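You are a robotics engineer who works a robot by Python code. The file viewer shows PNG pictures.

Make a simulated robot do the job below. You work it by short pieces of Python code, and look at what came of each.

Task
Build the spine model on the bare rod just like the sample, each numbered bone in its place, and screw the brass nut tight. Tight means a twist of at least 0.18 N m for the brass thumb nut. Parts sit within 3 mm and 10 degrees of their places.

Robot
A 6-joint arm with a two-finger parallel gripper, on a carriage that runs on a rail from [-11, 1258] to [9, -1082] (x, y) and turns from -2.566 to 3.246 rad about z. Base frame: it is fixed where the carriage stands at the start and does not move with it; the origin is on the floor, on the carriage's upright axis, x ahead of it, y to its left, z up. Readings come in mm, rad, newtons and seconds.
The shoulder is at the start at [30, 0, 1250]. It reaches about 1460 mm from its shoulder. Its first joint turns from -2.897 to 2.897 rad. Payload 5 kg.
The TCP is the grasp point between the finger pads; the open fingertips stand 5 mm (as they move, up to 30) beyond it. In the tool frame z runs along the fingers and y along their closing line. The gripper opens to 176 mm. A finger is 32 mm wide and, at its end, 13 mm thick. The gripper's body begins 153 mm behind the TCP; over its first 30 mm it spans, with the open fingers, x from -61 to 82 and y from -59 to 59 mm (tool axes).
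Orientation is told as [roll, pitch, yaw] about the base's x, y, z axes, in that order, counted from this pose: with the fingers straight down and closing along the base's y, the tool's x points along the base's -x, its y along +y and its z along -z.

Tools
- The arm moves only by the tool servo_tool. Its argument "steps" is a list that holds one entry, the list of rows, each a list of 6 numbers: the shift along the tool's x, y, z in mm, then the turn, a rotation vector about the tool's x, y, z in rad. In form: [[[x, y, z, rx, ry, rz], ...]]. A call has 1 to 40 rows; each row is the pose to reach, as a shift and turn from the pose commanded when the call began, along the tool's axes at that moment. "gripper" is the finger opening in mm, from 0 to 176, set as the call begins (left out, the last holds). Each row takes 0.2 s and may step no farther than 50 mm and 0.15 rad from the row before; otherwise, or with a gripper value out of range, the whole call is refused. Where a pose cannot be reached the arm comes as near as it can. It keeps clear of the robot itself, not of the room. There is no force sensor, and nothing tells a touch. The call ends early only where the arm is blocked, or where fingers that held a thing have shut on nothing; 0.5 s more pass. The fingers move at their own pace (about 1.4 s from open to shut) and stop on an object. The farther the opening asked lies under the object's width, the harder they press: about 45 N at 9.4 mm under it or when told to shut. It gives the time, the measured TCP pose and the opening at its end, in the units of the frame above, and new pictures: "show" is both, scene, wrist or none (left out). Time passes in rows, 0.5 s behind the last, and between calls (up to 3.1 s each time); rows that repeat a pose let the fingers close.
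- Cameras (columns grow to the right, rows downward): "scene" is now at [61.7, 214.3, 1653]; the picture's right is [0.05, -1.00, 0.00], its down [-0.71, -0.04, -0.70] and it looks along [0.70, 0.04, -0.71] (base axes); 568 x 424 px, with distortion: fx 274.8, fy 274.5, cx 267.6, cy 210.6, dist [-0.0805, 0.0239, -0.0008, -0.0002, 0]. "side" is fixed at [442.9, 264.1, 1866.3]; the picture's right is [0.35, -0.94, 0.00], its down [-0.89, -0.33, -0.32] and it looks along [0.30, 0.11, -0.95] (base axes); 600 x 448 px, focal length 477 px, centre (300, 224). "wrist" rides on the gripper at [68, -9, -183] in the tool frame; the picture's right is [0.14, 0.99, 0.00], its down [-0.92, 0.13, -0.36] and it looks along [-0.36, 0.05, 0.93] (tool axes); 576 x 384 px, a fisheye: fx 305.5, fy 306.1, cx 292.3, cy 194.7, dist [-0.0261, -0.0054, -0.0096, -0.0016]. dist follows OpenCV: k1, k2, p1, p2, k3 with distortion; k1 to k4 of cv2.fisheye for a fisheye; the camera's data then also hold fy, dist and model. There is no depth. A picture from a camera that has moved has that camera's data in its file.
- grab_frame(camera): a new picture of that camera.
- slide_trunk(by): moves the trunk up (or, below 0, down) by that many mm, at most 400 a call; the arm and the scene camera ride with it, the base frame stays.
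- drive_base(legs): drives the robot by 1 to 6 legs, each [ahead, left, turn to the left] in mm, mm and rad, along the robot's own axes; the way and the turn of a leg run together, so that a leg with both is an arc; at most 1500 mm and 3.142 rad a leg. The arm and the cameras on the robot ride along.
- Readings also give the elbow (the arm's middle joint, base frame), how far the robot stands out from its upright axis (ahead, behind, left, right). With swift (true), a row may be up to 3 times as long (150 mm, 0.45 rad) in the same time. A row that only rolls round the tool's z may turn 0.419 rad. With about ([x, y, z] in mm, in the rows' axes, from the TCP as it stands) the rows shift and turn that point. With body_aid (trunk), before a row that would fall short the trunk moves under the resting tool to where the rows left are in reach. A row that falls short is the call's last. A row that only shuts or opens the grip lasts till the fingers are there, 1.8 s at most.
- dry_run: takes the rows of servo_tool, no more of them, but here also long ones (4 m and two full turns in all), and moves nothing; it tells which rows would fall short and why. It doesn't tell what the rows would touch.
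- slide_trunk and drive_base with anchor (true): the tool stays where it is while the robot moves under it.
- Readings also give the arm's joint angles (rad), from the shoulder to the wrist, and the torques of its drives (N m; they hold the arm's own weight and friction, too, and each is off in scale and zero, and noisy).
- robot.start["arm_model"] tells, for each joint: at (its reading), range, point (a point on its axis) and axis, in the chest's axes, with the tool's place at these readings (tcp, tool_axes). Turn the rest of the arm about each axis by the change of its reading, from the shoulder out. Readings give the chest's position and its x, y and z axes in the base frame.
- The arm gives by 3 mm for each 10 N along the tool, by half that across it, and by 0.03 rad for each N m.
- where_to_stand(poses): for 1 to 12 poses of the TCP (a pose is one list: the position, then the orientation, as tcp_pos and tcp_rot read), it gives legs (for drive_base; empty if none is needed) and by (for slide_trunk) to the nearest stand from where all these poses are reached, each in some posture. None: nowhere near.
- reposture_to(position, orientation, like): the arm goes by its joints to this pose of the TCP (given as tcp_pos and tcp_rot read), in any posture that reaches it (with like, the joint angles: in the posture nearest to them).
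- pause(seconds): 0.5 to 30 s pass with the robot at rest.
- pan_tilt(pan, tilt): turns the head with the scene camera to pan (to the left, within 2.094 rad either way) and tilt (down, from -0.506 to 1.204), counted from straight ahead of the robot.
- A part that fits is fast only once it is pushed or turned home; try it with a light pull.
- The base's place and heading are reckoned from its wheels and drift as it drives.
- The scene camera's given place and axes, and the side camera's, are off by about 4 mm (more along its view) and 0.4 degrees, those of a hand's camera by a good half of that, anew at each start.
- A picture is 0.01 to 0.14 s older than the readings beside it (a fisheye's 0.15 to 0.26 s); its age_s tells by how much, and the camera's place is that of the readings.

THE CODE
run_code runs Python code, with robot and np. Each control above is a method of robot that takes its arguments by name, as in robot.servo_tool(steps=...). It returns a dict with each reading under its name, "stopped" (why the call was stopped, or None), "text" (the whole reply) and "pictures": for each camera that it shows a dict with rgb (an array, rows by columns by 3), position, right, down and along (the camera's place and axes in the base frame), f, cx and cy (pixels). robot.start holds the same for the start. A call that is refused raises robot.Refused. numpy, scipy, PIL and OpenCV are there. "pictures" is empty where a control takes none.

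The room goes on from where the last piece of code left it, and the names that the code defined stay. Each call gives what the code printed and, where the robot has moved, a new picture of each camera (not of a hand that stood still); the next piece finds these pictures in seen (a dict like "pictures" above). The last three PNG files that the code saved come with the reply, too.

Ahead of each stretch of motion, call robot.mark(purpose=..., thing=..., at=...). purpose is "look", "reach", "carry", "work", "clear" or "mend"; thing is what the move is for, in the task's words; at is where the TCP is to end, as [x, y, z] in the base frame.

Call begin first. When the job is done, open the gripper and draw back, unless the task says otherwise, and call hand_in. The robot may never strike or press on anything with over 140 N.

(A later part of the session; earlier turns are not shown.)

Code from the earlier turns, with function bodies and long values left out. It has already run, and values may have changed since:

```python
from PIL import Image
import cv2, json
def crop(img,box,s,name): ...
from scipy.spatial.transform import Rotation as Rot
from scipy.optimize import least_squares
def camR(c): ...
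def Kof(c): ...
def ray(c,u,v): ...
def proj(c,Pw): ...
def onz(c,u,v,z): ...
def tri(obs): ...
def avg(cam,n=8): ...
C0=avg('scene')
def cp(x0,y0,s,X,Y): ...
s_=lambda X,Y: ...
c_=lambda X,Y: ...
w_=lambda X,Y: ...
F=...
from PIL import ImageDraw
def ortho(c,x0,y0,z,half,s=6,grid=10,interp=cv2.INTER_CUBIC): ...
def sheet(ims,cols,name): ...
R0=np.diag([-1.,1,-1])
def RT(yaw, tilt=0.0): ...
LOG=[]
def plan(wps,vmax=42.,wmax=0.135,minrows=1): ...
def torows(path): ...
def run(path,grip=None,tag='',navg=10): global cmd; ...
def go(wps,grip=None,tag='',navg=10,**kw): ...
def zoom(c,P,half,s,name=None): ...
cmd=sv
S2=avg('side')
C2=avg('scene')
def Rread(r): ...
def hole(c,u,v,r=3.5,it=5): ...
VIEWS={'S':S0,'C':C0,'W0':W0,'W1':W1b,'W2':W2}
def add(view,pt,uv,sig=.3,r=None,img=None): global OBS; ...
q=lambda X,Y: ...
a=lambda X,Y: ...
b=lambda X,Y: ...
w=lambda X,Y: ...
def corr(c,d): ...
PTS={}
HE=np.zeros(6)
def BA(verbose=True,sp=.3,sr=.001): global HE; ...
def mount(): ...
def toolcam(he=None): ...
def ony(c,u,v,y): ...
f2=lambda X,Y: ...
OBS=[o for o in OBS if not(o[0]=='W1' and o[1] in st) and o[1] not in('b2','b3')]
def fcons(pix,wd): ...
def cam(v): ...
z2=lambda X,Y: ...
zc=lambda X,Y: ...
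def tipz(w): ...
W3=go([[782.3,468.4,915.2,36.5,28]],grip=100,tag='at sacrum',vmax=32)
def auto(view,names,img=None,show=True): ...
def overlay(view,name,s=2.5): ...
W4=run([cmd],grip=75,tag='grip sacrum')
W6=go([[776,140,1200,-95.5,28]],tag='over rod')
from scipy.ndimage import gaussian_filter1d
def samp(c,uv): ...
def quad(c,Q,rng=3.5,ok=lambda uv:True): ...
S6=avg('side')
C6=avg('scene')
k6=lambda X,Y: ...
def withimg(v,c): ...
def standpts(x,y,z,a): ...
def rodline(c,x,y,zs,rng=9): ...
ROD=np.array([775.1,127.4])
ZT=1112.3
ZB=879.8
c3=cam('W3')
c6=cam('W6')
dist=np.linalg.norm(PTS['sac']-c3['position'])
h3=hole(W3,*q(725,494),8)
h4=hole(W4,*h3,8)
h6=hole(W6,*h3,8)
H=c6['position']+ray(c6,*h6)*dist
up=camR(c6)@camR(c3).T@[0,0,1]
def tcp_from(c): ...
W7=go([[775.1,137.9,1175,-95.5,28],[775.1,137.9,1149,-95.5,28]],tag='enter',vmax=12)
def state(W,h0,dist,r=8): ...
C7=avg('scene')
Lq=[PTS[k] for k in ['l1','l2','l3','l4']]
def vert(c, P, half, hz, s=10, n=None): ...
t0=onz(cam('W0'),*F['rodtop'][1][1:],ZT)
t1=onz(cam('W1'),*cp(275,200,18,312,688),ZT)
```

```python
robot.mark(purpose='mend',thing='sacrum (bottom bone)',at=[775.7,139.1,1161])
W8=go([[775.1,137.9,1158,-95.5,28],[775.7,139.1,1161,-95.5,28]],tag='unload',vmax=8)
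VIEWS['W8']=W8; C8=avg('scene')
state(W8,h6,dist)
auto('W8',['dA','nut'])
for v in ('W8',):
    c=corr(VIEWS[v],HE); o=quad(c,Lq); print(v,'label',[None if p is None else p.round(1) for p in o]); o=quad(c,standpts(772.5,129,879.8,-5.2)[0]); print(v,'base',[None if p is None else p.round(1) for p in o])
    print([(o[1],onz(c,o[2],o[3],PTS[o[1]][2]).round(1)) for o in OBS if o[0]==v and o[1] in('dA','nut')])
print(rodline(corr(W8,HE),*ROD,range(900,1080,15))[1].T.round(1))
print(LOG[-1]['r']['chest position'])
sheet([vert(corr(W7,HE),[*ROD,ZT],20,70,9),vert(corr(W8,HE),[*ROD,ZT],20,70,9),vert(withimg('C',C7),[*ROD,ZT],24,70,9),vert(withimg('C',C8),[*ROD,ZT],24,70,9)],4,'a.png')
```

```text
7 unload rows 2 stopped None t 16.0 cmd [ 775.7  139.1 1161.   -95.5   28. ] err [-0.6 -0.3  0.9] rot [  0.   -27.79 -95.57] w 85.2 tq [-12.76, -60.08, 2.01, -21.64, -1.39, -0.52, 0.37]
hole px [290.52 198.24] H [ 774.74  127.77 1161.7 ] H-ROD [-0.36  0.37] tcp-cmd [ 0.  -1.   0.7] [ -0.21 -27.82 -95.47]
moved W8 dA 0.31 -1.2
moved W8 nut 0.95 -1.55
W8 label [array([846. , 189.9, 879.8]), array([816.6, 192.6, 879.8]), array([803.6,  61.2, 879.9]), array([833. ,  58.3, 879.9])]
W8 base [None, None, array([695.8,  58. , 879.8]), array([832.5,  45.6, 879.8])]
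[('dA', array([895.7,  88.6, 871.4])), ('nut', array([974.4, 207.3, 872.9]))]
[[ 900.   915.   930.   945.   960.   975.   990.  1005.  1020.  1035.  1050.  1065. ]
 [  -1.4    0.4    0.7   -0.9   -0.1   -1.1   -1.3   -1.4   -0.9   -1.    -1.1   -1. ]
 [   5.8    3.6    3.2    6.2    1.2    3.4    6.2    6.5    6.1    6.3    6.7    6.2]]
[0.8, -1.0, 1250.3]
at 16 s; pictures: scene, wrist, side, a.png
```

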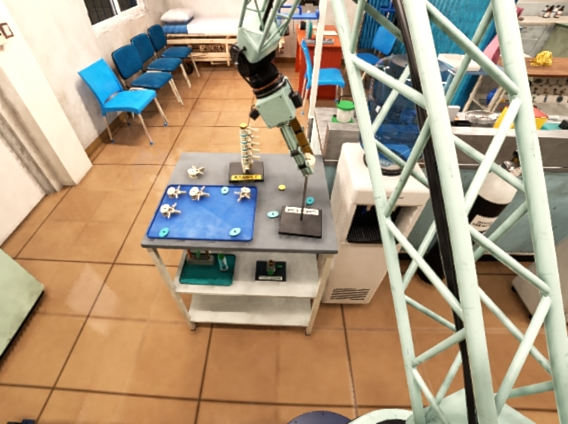

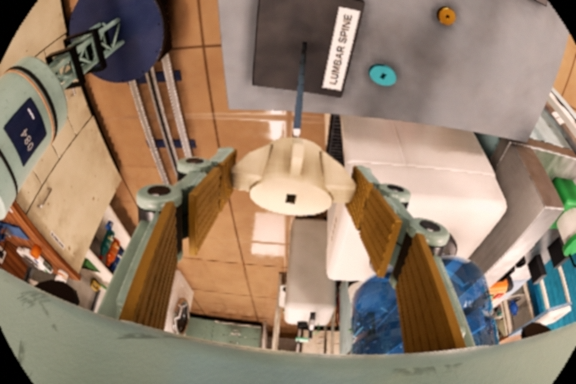

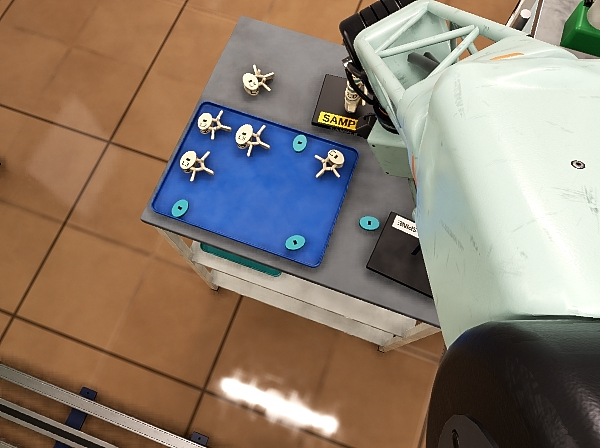

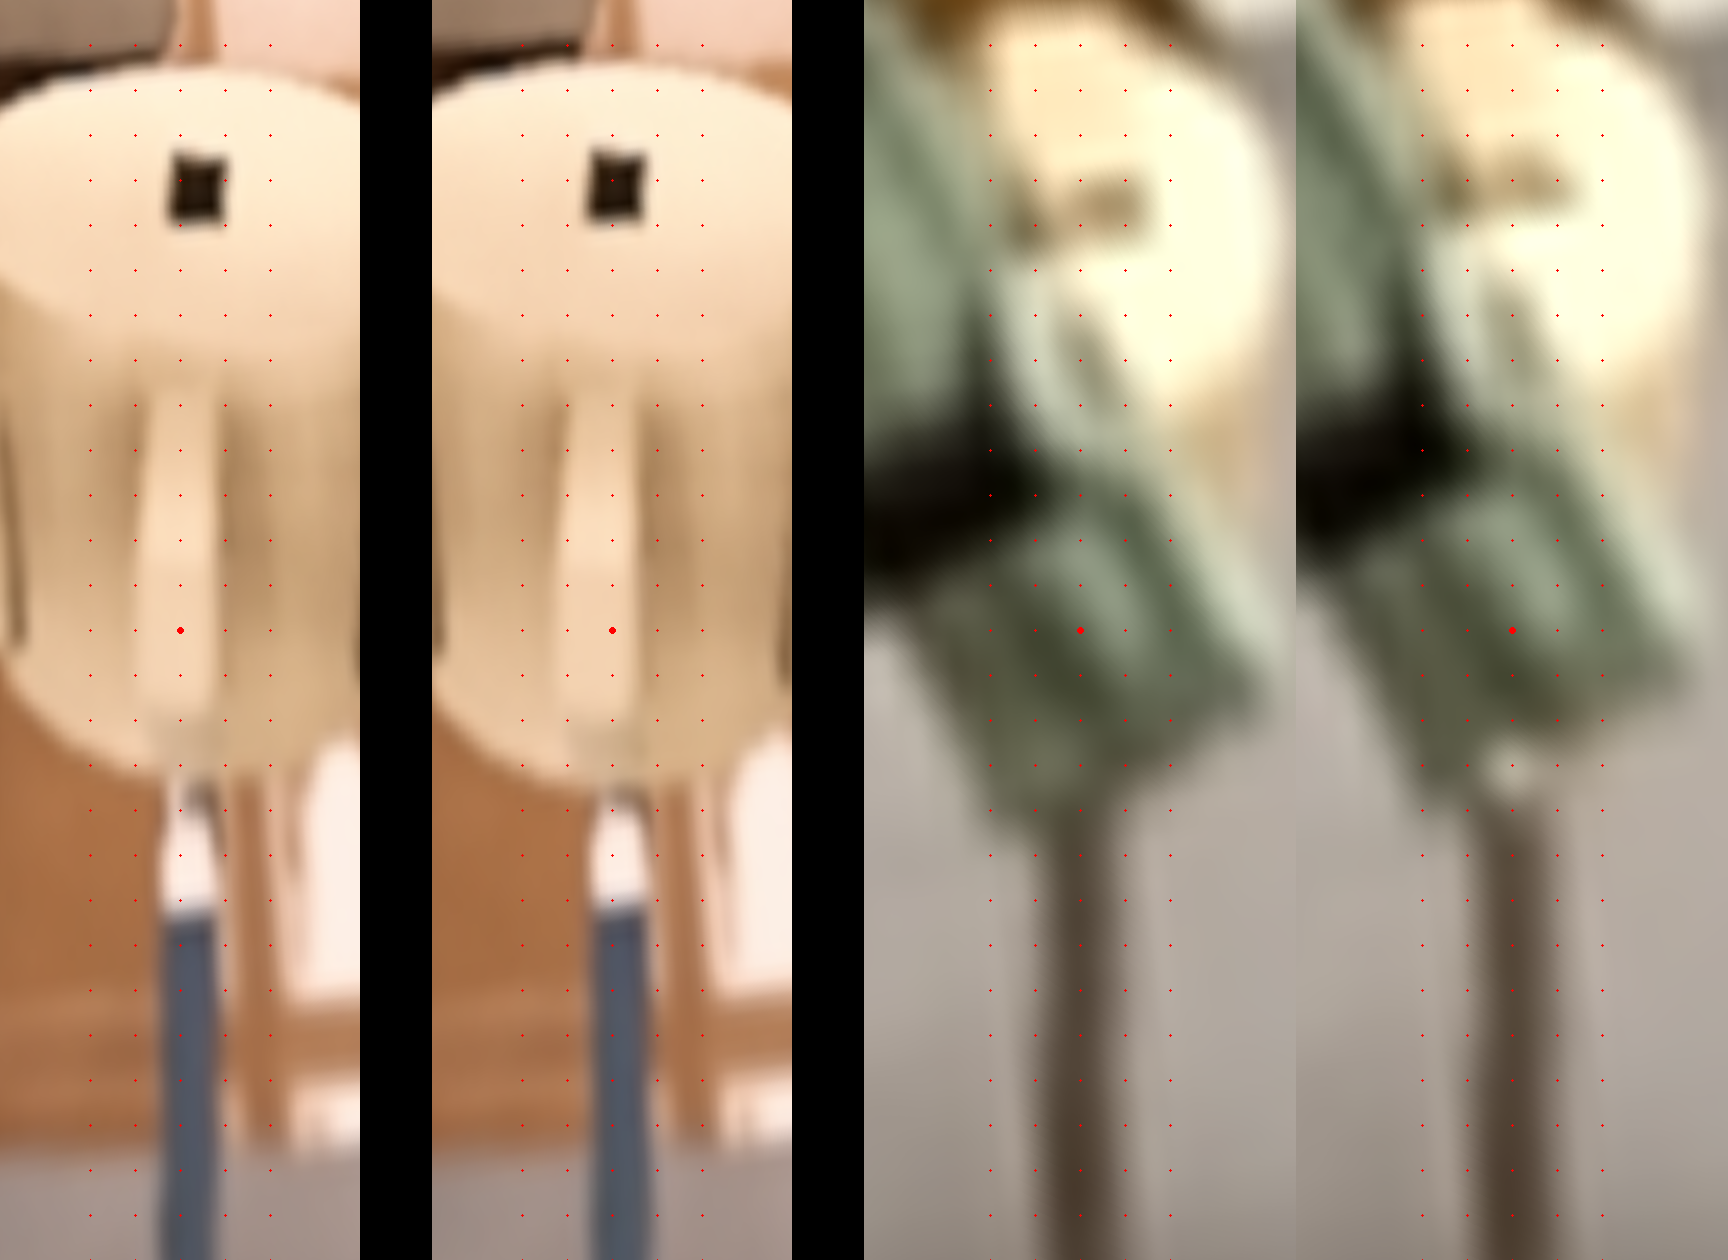

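```python
print(onz(cam('W6'),*k6(644,201),ZB))
sheet([ortho(cam('W6'),*ROD,ZB,100,s=3.5),ortho(cam('W5'),*ROD,ZB,100,s=3.5),ortho(withimg('S',S6),*ROD,ZB,100,s=3.5),ortho(withimg('C',C6),*ROD,ZB,100,s=3.5)],2,'a.png')
sheet([ortho(cam('W6'),*ROD,ZB,20,s=12,grid=5),ortho(cam('W5'),*ROD,ZB,20,s=12,grid=5),ortho(withimg('S',S6),*ROD,ZB,20,s=12,grid=5),ortho(withimg('C',C6),*ROD,1200.5,30,s=8,grid=5),ortho(withimg('C',C7),*ROD,1160,30,s=8,grid=5),ortho(withimg('C',C8),*ROD,1161.7,30,s=8,grid=5)],3,'b.png')
for c in (C0,C2,C6,C7,C8): print(c['position'],c['right'],c['along'],[np.round(hole(c,*proj(cam('C'),PTS[k])[0],2.4),2) for k in('dB','dC','dE')])
```

```text
[774.70891715 133.50585217 879.8       ]
[  61.7  214.3 1653. ] [ 0.0519 -0.9986  0.    ] [ 0.7013  0.0365 -0.7119] [array([272.43, 213.39]), array([234.57, 231.11]), array([224.45, 189.88])]
[  61.7  214.1 1653.1] [ 0.0519 -0.9987 -0.0001] [ 0.7013  0.0365 -0.7119] [array([272.52, 213.48]), array([234.6 , 231.11]), array([228.31, 192.88])]
[  61.9  214.4 1653. ] [ 0.0519 -0.9987  0.0001] [ 0.7012  0.0364 -0.712 ] [array([272.49, 213.28]), array([234.59, 231.14]), array([224.23, 189.85])]
[  60.2  213.8 1653.5] [ 0.0519 -0.9987 -0.0002] [ 0.7021  0.0366 -0.7112] [array([272.44, 213.35]), array([234.62, 231.16]), array([224.42, 189.87])]
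[  61.7  214.2 1652.9] [ 0.052  -0.9986 -0.0001] [ 0.7014  0.0366 -0.7119] [array([272.49, 213.1 ]), array([234.53, 231.03]), array([224.45, 189.79])]
at 16 s; pictures: a.png, b.png
```

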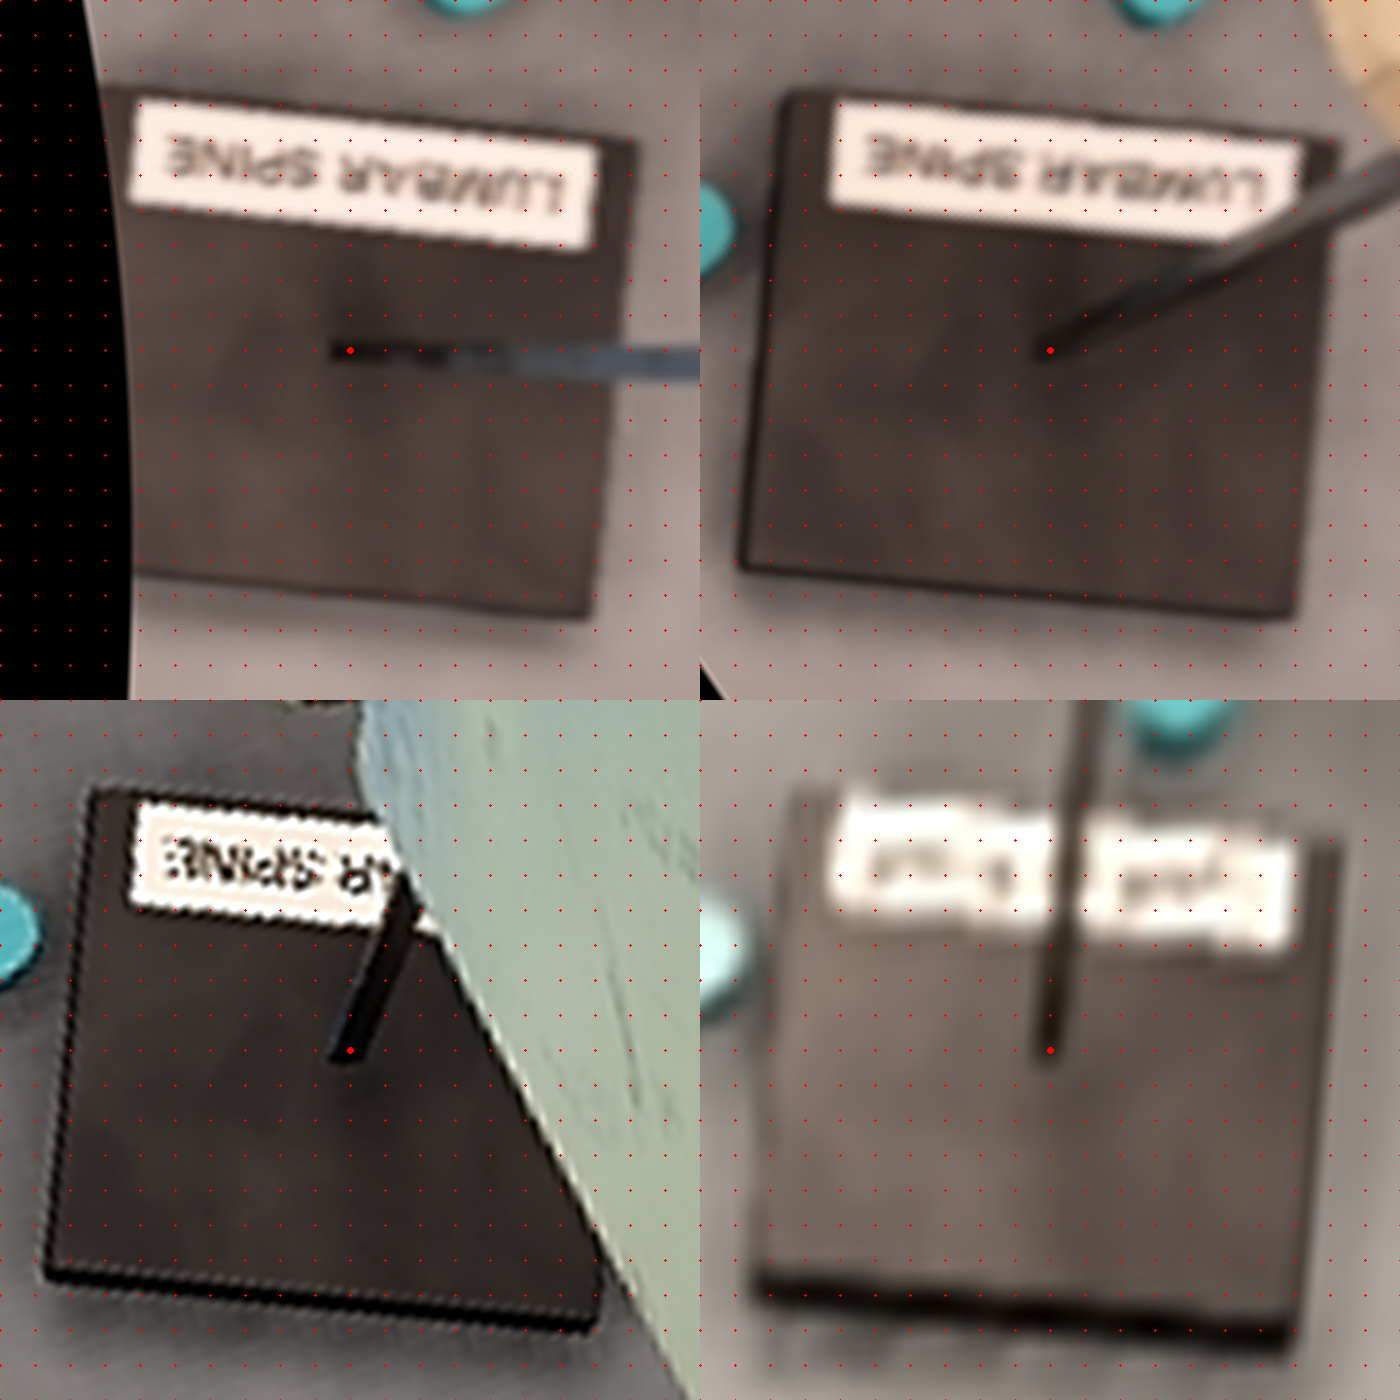

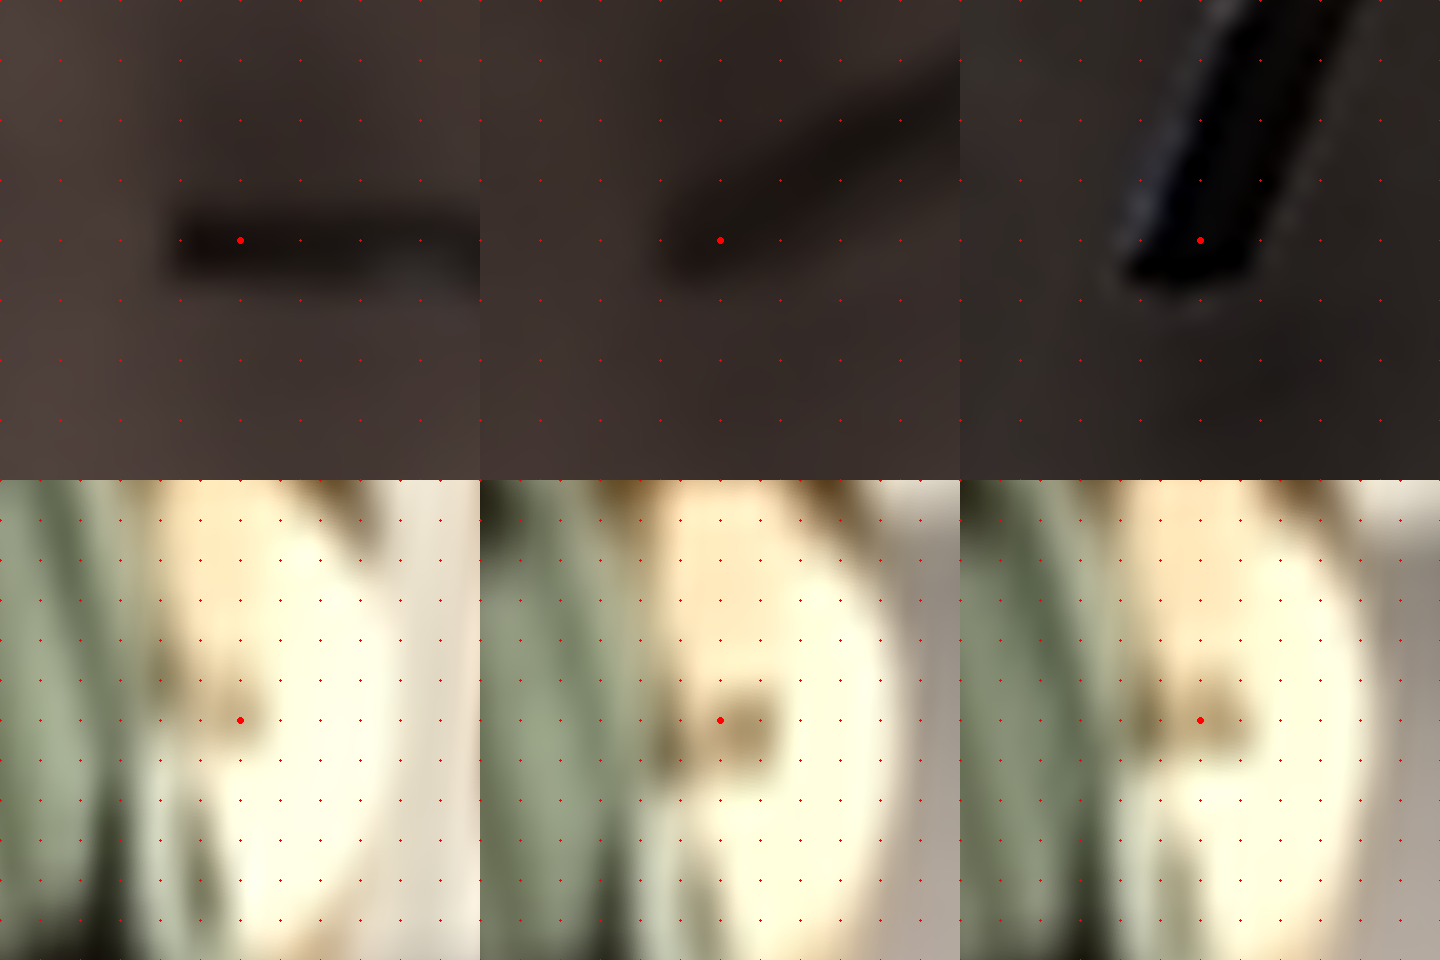

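```python
ROD=np.array([774.9,128.8])
robot.mark(purpose='carry',thing='sacrum (bottom bone)',at=[775.1,140.3,927])
W9=run([np.array([775.1,140.3,z,-95.5,28]) for z in (1161,1159,1156,1153)],tag='enter')
VIEWS['W9']=W9; C9=avg('scene')
state(W9,h6,dist)
def chk(W,zs=range(900,1080,15)):
    c=corr(W,HE); o=quad(c,Lq); print('label d',[None if p is None else (p-l)[:2].round(1) for p,l in zip(o,Lq)])
    if len(zs): print(rodline(c,*ROD,zs)[1].T.round(1))
    print(LOG[-1]['r']['chest position'])
chk(W9)
sheet([vert(corr(W9,HE),[*ROD,ZT],20,70,7),vert(withimg('C',C9),[*ROD,ZT],24,70,7)],4,'a.png')
```

```text
8 enter rows 4 stopped None t 17.2 cmd [ 775.1  140.3 1153.   -95.5   28. ] err [0.2 0.7 0.6] rot [ -0.06 -28.02 -95.68] w 85.2 tq [-10.2, -60.85, 2.27, -21.31, -1.26, -0.5, 0.28]
hole px [290.52 198.21] H [ 773.01  129.77 1153.54] H-ROD [-1.89  0.97] tcp-cmd [-1.1 -0.2  0.5] [ -0.14 -27.91 -95.48]
label d [array([-1.5,  1.8]), array([-1.1,  1.8]), array([-0.8,  1.9]), array([-0.8,  2. ])]
[[ 900.   915.   930.   945.   960.   975.   990.  1005.  1020.  1035.  1050.  1065. ]
 [  -1.1    0.5   -1.4    0.7    0.5   -1.6   -2.1   -1.5   -1.4   -1.1   -1.3   -1.2]
 [   6.2    3.6    6.1    3.     3.6    5.4    5.6    6.6    6.4    6.5    6.2    6.5]]
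[0.8, -0.9, 1250.4]
at 17 s; pictures: scene, wrist, side, a.png
```

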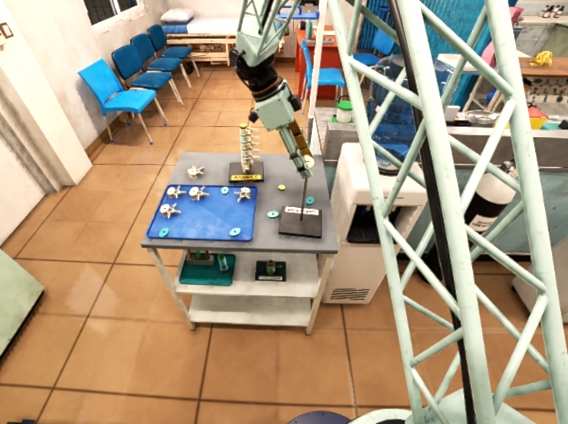

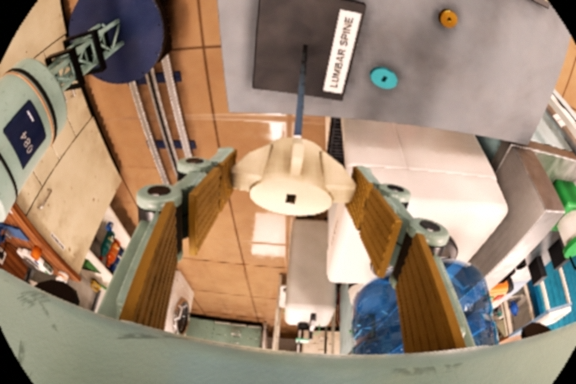

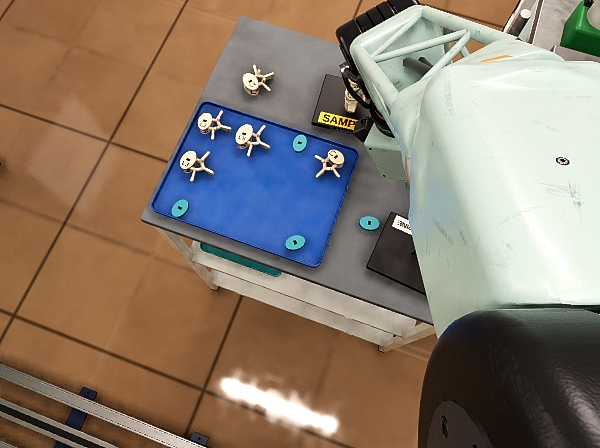

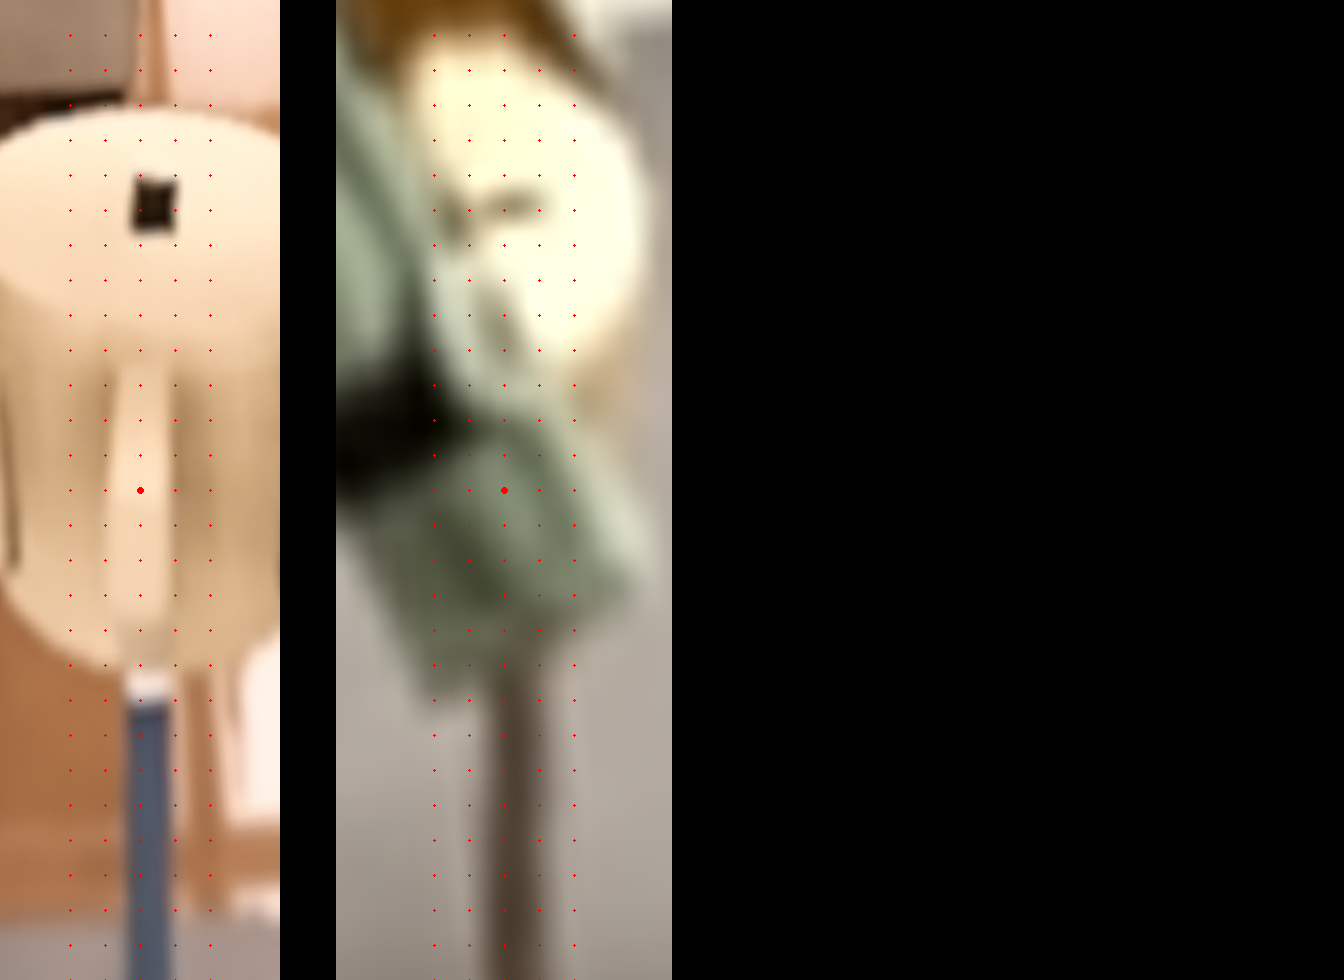

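```python
W10=go([[775.2,140.3,1126,-95.5,28]],tag='shoulder',vmax=8)
state(W10,h6,dist); chk(W10,range(900,1050,15))
if LOG[-1]['r']['tcp_pos'][2]-cmd[2]<2.5:
    W11=go([[775.2,140.3,1075,-95.5,28]],tag='slide',vmax=14)
    state(W11,h6,dist); chk(W11,list(range(900,1000,15))+[1088])
    crop(W11['rgb'],(200,0,400,300),4,'a.png')
```

```text
9 shoulder rows 5 stopped None t 18.4 cmd [ 775.2  140.3 1126.   -95.5   28. ] err [ 2.1 -0.8  0. ] rot [ -0.06 -28.02 -95.57] w 85.2 tq [-12.42, -61.87, 2.29, -20.36, -1.37, -0.65, 0.27]
hole px [290.52 198.24] H [ 773.71  129.57 1126.86] H-ROD [-1.19  0.77] tcp-cmd [-0.5 -0.4  0.8] [ -0.18 -27.95 -95.47]
label d [array([-1.8,  2.4]), array([-1.3,  2.4]), array([-0.9,  2.7]), array([-1.2,  2.6])]
[[ 900.   915.   930.   945.   960.   975.   990.  1005.  1020.  1035. ]
 [  -0.8   -1.3   -0.9    0.5    0.3   -1.    -1.7   -1.5   -1.2   -1.3]
 [   5.5    6.7    5.4    2.9    2.2    3.1    5.3    6.3    6.5    6.1]]
[1.0, -0.8, 1250.4]
10 slide rows 5 stopped None t 19.7 cmd [ 775.2  140.3 1075.   -95.5   28. ] err [-0.7  0.9 -0.4] rot [  0.23 -28.13 -95.63] w 85.2 tq [-11.61, -59.39, 2.06, -16.78, -0.16, -1.61, 0.28]
hole px [290.99 198.77] H [ 775.05  128.29 1076.7 ] H-ROD [ 0.15 -0.51] tcp-cmd [ 0.5 -1.5  1.4] [  0.03 -28.05 -95.53]
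label d [array([-0.3,  1.3]), array([0.6, 1.4]), array([1.1, 2.3]), array([0.6, 2.4])]
[[ 900.   915.   930.   945.   960.   975.   990.  1088. ]
 [   0.6    0.5   -0.9   -0.4   -0.4   -0.     0.3    0.3]
 [   6.5    6.8    5.4    3.5    3.1    4.6    6.1    4.6]]
[0.9, -0.8, 1250.4]
at 20 s; pictures: scene, wrist, side, a.png
```

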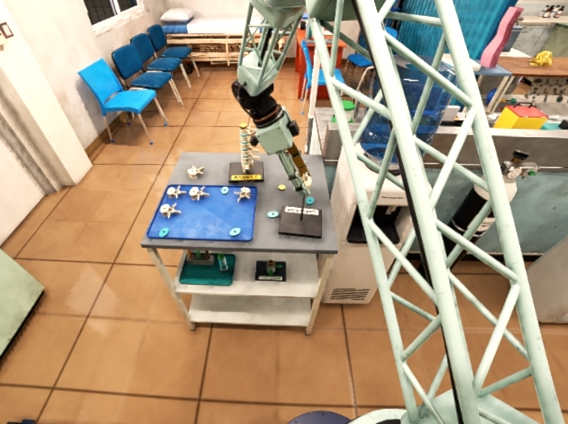

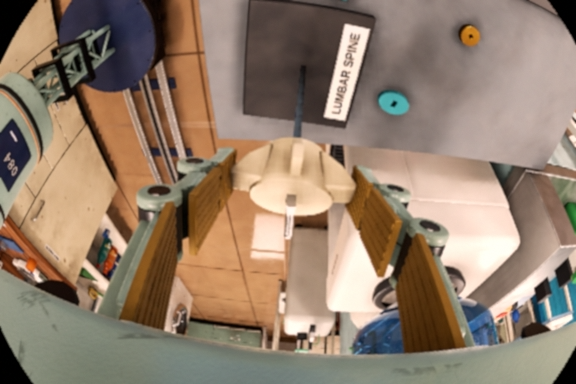

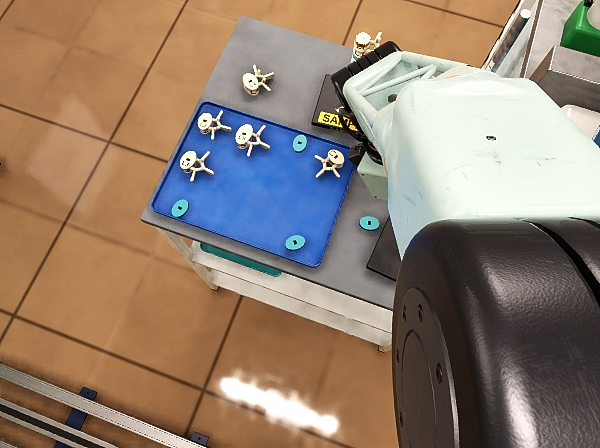

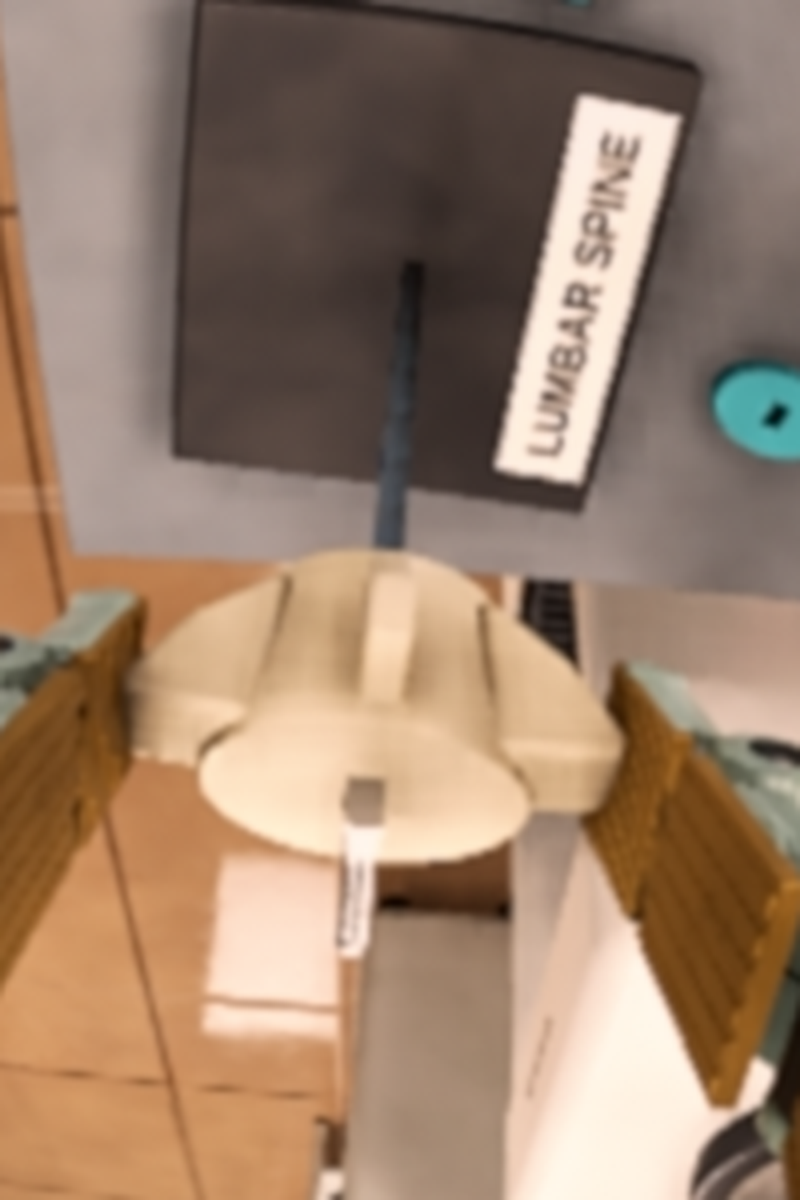

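```python
AM=robot.start['arm_model']
def fk(qj):
    pts=[np.array(p,float) for p in AM['point']]; ax=[np.array(a,float) for a in AM['axis']]; t=np.array(AM['tcp'],float); T=np.array(AM['tool_axes']).T; Rs=[]; Rc=np.eye(3)
    for i in range(7):
        if np.linalg.norm(ax[i])>0:
            R=Rot.from_rotvec(ax[i]/np.linalg.norm(ax[i])*(qj[i]-AM['at'][i])).as_matrix()
            for j in range(i+1,7): pts[j]=pts[i]+R@(pts[j]-pts[i]); ax[j]=R@ax[j]
            t=pts[i]+R@(t-pts[i]); T=R@T; Rc=R@Rc
        Rs.append(Rc)
    return pts,ax,t,T,Rs
def force(i,j):
    r=LOG[i]['r']; pts,ax,t,T,_=fk(r['joint angles']); J=np.array([np.cross(ax[k],t-pts[k])/1000 for k in range(7)])
    d=-(np.array(r['joint torques'])-LOG[j]['r']['joint torques']); wt=1/np.array([1,1.5,1e3,.8,.15,.15,1e3])
    return np.linalg.lstsq(J*wt[:,None],d*wt,rcond=None)[0].round(1)
print(force(6,7),force(8,7),force(9,7),force(10,7))
sheet([vert(corr(W11,HE),[*ROD,ZT-15],12,25,16)],1,'b.png')
W12=go([[775.7,140.3,1050,-95.5,28],[775.7,140.3,927,-95.5,28]],tag='seat',vmax=22)
state(W12,h6,dist); chk(W12,[]); print(force(-1,9))
crop(W12['rgb'],(150,0,450,384),3,'a.png')
```

```text
[-1.  -1.7 27.2] [0.1 0.7 1.3] [0.5 0.4 0.1] [5.5 0.8 3.2]
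11 seat rows 9 stopped None t 21.9 cmd [775.7 140.3 927.  -95.5  28. ] err [-1.2 -0.1  1.6] rot [  0.17 -28.25 -95.63] w 85.2 tq [-11.22, -62.41, 1.94, -15.38, -0.62, -0.11, 0.2]
hole px [290.58 200.31] H [774.23 129.29 929.88] H-ROD [-0.67  0.49] tcp-cmd [-0.6  0.2  1.8] [ -0.22 -28.12 -95.44]
label d [array([-1.2,  1.4]), array([0.3, 1.3]), array([0.1, 2. ]), array([0.1, 2. ])]
[0.8, -0.9, 1250.5]
[1.8 0.1 6. ]
at 22 s; pictures: scene, wrist, side, b.png, a.png
```

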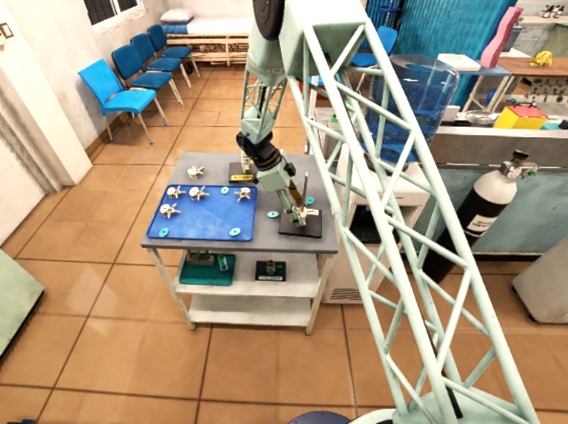

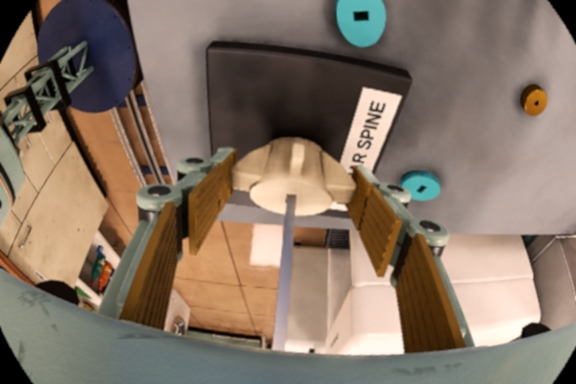

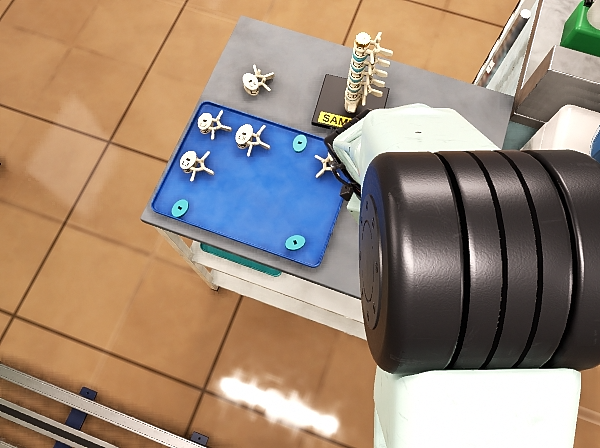

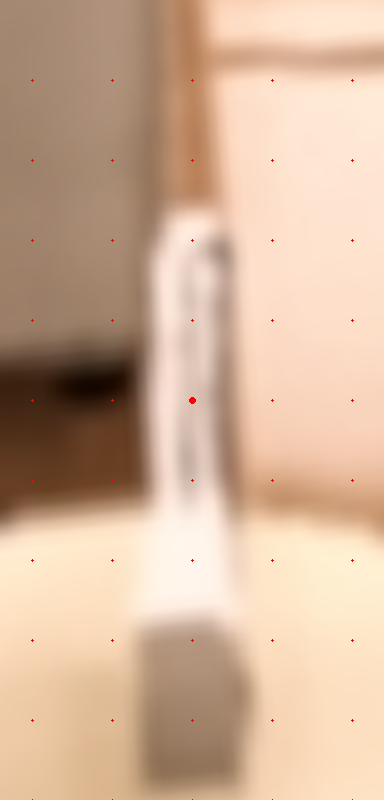

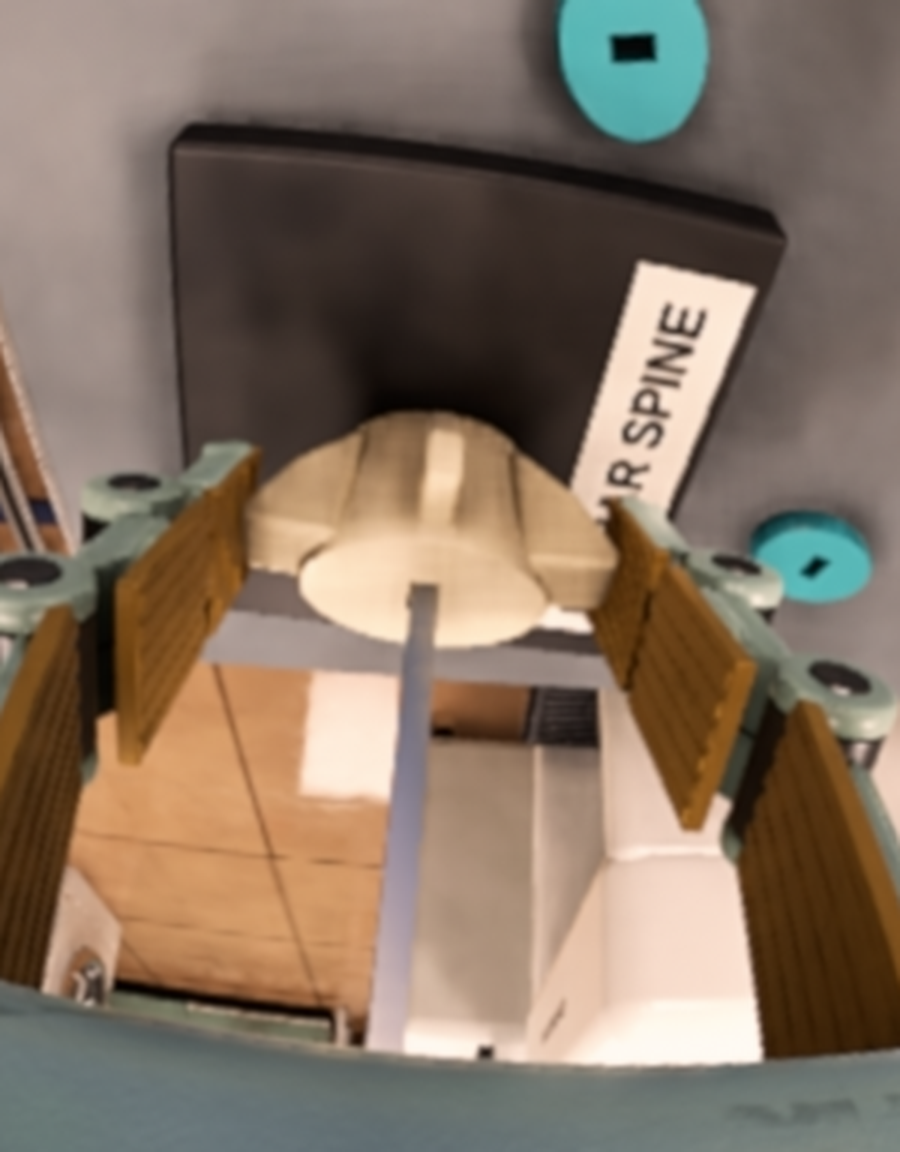

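```python
VIEWS['W12']=W12; VIEWS['W11']=W11
auto('W12',['dA','dB','nut']); auto('W11',['dA','nut'])
for v in ('W11','W12'):
    c=cam(v); o=quad(c,Lq)
    for k,p in zip(['l1','l2','l3','l4'],o):
        if p is not None and (v=='W11' or k in('l1','l2')): add(v,k,proj(c,p)[0],.4)
OBS=[o for o in OBS if o[0] not in('W7','W8') and o[1]!='tip']
BA(True,sp=.6,sr=.002)
def ellfit(c,P,a,b,ang,rng=3.,use=lambda t:True,free=True,ch=None):
    # edge fit of the top face's ellipse on plane z=P[2]; ang = heading of the major axis
    x=np.array([P[0],P[1],a,b,np.radians(ang)])
    for it in range(3):
        E=[]; R=Rot.from_euler('z',x[4]).as_matrix()
        for t in np.arange(0,360,4):
            if not use(t): continue
            tr=np.radians(t); p=np.array([x[0],x[1],P[2]])+R@[x[2]*np.cos(tr),x[3]*np.sin(tr),0]; n=R@[np.cos(tr)/x[2],np.sin(tr)/x[3],0]; n/=np.linalg.norm(n)
            o=np.linspace(-rng,rng,61); pr=samp(c,proj(c,p+o[:,None]*n))
            g=np.linalg.norm(gaussian_filter1d(pr,4,axis=0,order=1,mode='nearest'),axis=1)
            pk=[j for j in range(2,59) if g[j]>=g[j-1] and g[j]>g[j+1] and g[j]>.45*g.max()]
            if pk: E.append((p+o[pk[0]]*n)[:2])
        E=np.array(E)
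        def f(y):
            d=(E-y[:2])@Rot.from_euler('z',y[4]).as_matrix()[:2,:2]; r=np.hypot(d[:,0]/y[2],d[:,1]/y[3])
            return np.r_[(r-1)*np.linalg.norm(d,axis=1),(y[2]-a)*(.02 if free else 5),(y[3]-b)*(.02 if free else 5)]
        s=least_squares(f,x,loss='cauchy',f_scale=.3); x=s.x
    return np.r_[x[:4],np.degrees(x[4]),np.median(np.abs(s.fun))].round(2)
ANG={'dA':-20.5,'dB':-77.6,'dC':-50.4,'dD':-12.6,'dE':3.4}
for k,vs in [('dA',['W12','W11','W1']),('dB',['W2','W1','W5']),('dC',['W2','W1']),('dD',['W2','W3']),('dE',['W5'])]:
    for v in vs: print(k,v,ellfit(cam(v),PTS[k],22,15,ANG[k]))
c=cam('W12'); d=c['position']-PTS['dA']; d[2]=0; d/=np.linalg.norm(d)
c2=cam('W3'); d2=c2['position']-PTS['dD']; d2[2]=0; d2/=np.linalg.norm(d2)
sheet([vert(c,PTS['dA']+d*16,12,22,16),vert(c,[750,211.3,PTS['l1'][2]],12,22,16),vert(c2,PTS['dD']+d2*15,12,22,16)],3,'a.png')
```

```text
moved W12 dA 0.67 -2.18
moved W12 dB 0.1 -2.47
moved W12 nut 0.41 -2.52
moved W11 dA 0.61 -1.87
moved W11 nut 0.1 -1.45
HE [-0.5948  1.7401 -0.9988  0.0054  0.001  -0.0015] sd [0.3523 0.4838 0.9343 0.0015 0.0014 0.0013] cost 38.9 165
C [-1.7763 -1.21   -4.9929 -0.0051 -0.0017  0.0067] rms 0.22 []
S [-0.3289  1.3805 -0.5523 -0.0029  0.     -0.    ] rms 0.28 [('t2', [-1.0, 0.9]), ('b1', [-0.4, 0.8])]
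W0 [ 0.4754  0.0067 -0.0327  0.0002  0.0027  0.0001] rms 0.19 []
W1 [-0.3425 -0.2701  0.1519  0.0017 -0.0023  0.0003] rms 0.2 []
W11 [-0.242   0.4179 -0.2067 -0.0014 -0.0009  0.0007] rms 0.13 []
W12 [ 0.2186  0.2545  0.1203 -0.001  -0.0007  0.0016] rms 0.23 []
W2 [-0.3771  0.1269 -0.9089 -0.0005 -0.0016 -0.0014] rms 0.35 [('l1', [0.5, -1.1])]
W3 [ 0.2303 -0.3421  0.8026  0.0013  0.0004 -0.0008] rms 0.21 []
W5 [ 0.2844 -0.1904 -0.0444  0.0014  0.0012  0.0012] rms 0.18 []
W6 [ 0.1214 -0.2411 -0.0494  0.0005  0.0027 -0.0027] rms 0.27 []
dA [896.   86.8 869.5] [0.6 0.6 1.2]
dB [811.1 238.1 869.5] [0.4 0.4 1.2]
dC [710.6 375.7 874.8] [0.6 0.5 1.4]
dD [695.9 643.5 874.8] [0.9 1.2 1.4]
dE [939.9 450.1 874.8] [1.  0.7 1.4]
nut [974.  204.7 871.1] [0.8 0.6 1.3]
sac [791.  474.2 913.6] [1.  0.8 1.5]
vR [928.9 358.2 888.2] [0.8 0.6 1.4]
vT [1048.5  616.3  887.9] [2.1 1.4 2.1]
vA [910.8 675.3 887.9] [1.6 1.5 2. ]
vB [909.  574.5 892.1] [1.5 1.2 1.9]
vC [804.6 669.  890.7] [1.4 1.7 2.3]
t3 [1242.   726.1  859.5] [2.9 2.1 2. ]
t2 [650.1  -1.4 859.4] [0.7 0.8 2. ]
b1 [849.  202.  878.4] [1.  0.9 1.3]
b4 [835.4  44.4 878.4] [0.9 1.  1.3]
l1 [846.5 187.8 878.4] [0.5 0.6 1.3]
l2 [817.6 190.5 878.4] [0.5 0.5 1.3]
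l3 [804.4  59.9 878.4] [0.6 0.8 1.3]
l4 [833.7  56.9 878.4] [0.6 0.8 1.3]
dA W12 [895.98  87.17  22.05  15.44 -21.5    0.3 ]
dA W11 [895.94  87.49  22.    15.61 -19.76   0.28]
dA W1 [894.93  87.26  20.77  14.97 -18.01   0.34]
dB W2 [810.98 238.37  22.27  15.55 -77.37   0.15]
dB W1 [810.73 238.32  21.55  15.21 -79.4    0.35]
dB W5 [811.23 238.21  22.23  15.33 -76.77   0.23]
dC W2 [710.81 375.72  22.27  15.53 -50.13   0.1 ]
dC W1 [710.62 375.28  22.32  15.49 -52.41   0.42]
dD W2 [696.02 643.17  22.25  15.7  -13.46   0.26]
dD W3 [695.74 643.67  22.25  15.69 -12.55   0.18]
dE W5 [939.96 450.22  22.4   15.86   3.42   0.33]
at 22 s; pictures: a.png
```

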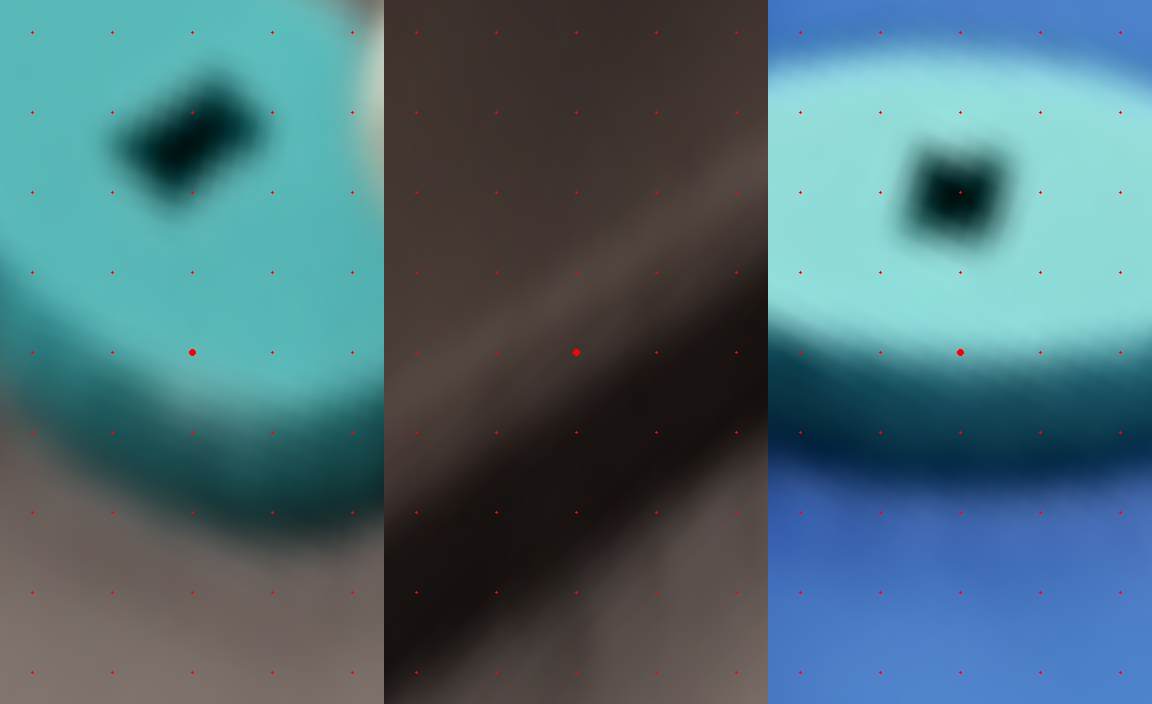

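```python
ZB=878.4; ZT=1109.4; Lq=[PTS[k] for k in ['l1','l2','l3','l4']]
def release(wps,grip,tag='',**kw): return run(np.vstack([[cmd],plan(wps,**kw)]),grip,tag)
robot.mark(purpose='clear',thing='sacrum (bottom bone)',at=[792,208,975])
W13=release([[778,165,962,-95.5,26],[792,208,975,-88,16]],100,'release sacrum')
robot.mark(purpose='reach',thing='first disc',at=[811.1,238.2,891.8])
W14=go([[811.1,238.2,930,-77.3,0],[811.1,238.2,891.8,-77.3,0]],grip=48,tag='at dB',vmax=26)
VIEWS['W14']=W14; overlay('W14','a.png')
```

```text
12 release sacrum rows 5 stopped None t 23.8 cmd [792. 208. 975. -88.  16.] err [ 0.  -0.5  1.4] rot [ -0.23 -16.21 -87.72] w 99.7 tq [-12.27, -64.85, 1.77, -18.35, -0.69, -0.04, 0.43]
13 at dB rows 6 stopped None t 24.9 cmd [811.1 238.2 891.8 -77.3   0. ] err [ -9.6 -15.2  70.3] rot [  1.15  -9.4  -82.45] w 48.3 tq [-10.5, -63.65, 2.46, -17.56, -0.3, 0.35, 0.43]
at 25 s; pictures: scene, wrist, side, a.png
```

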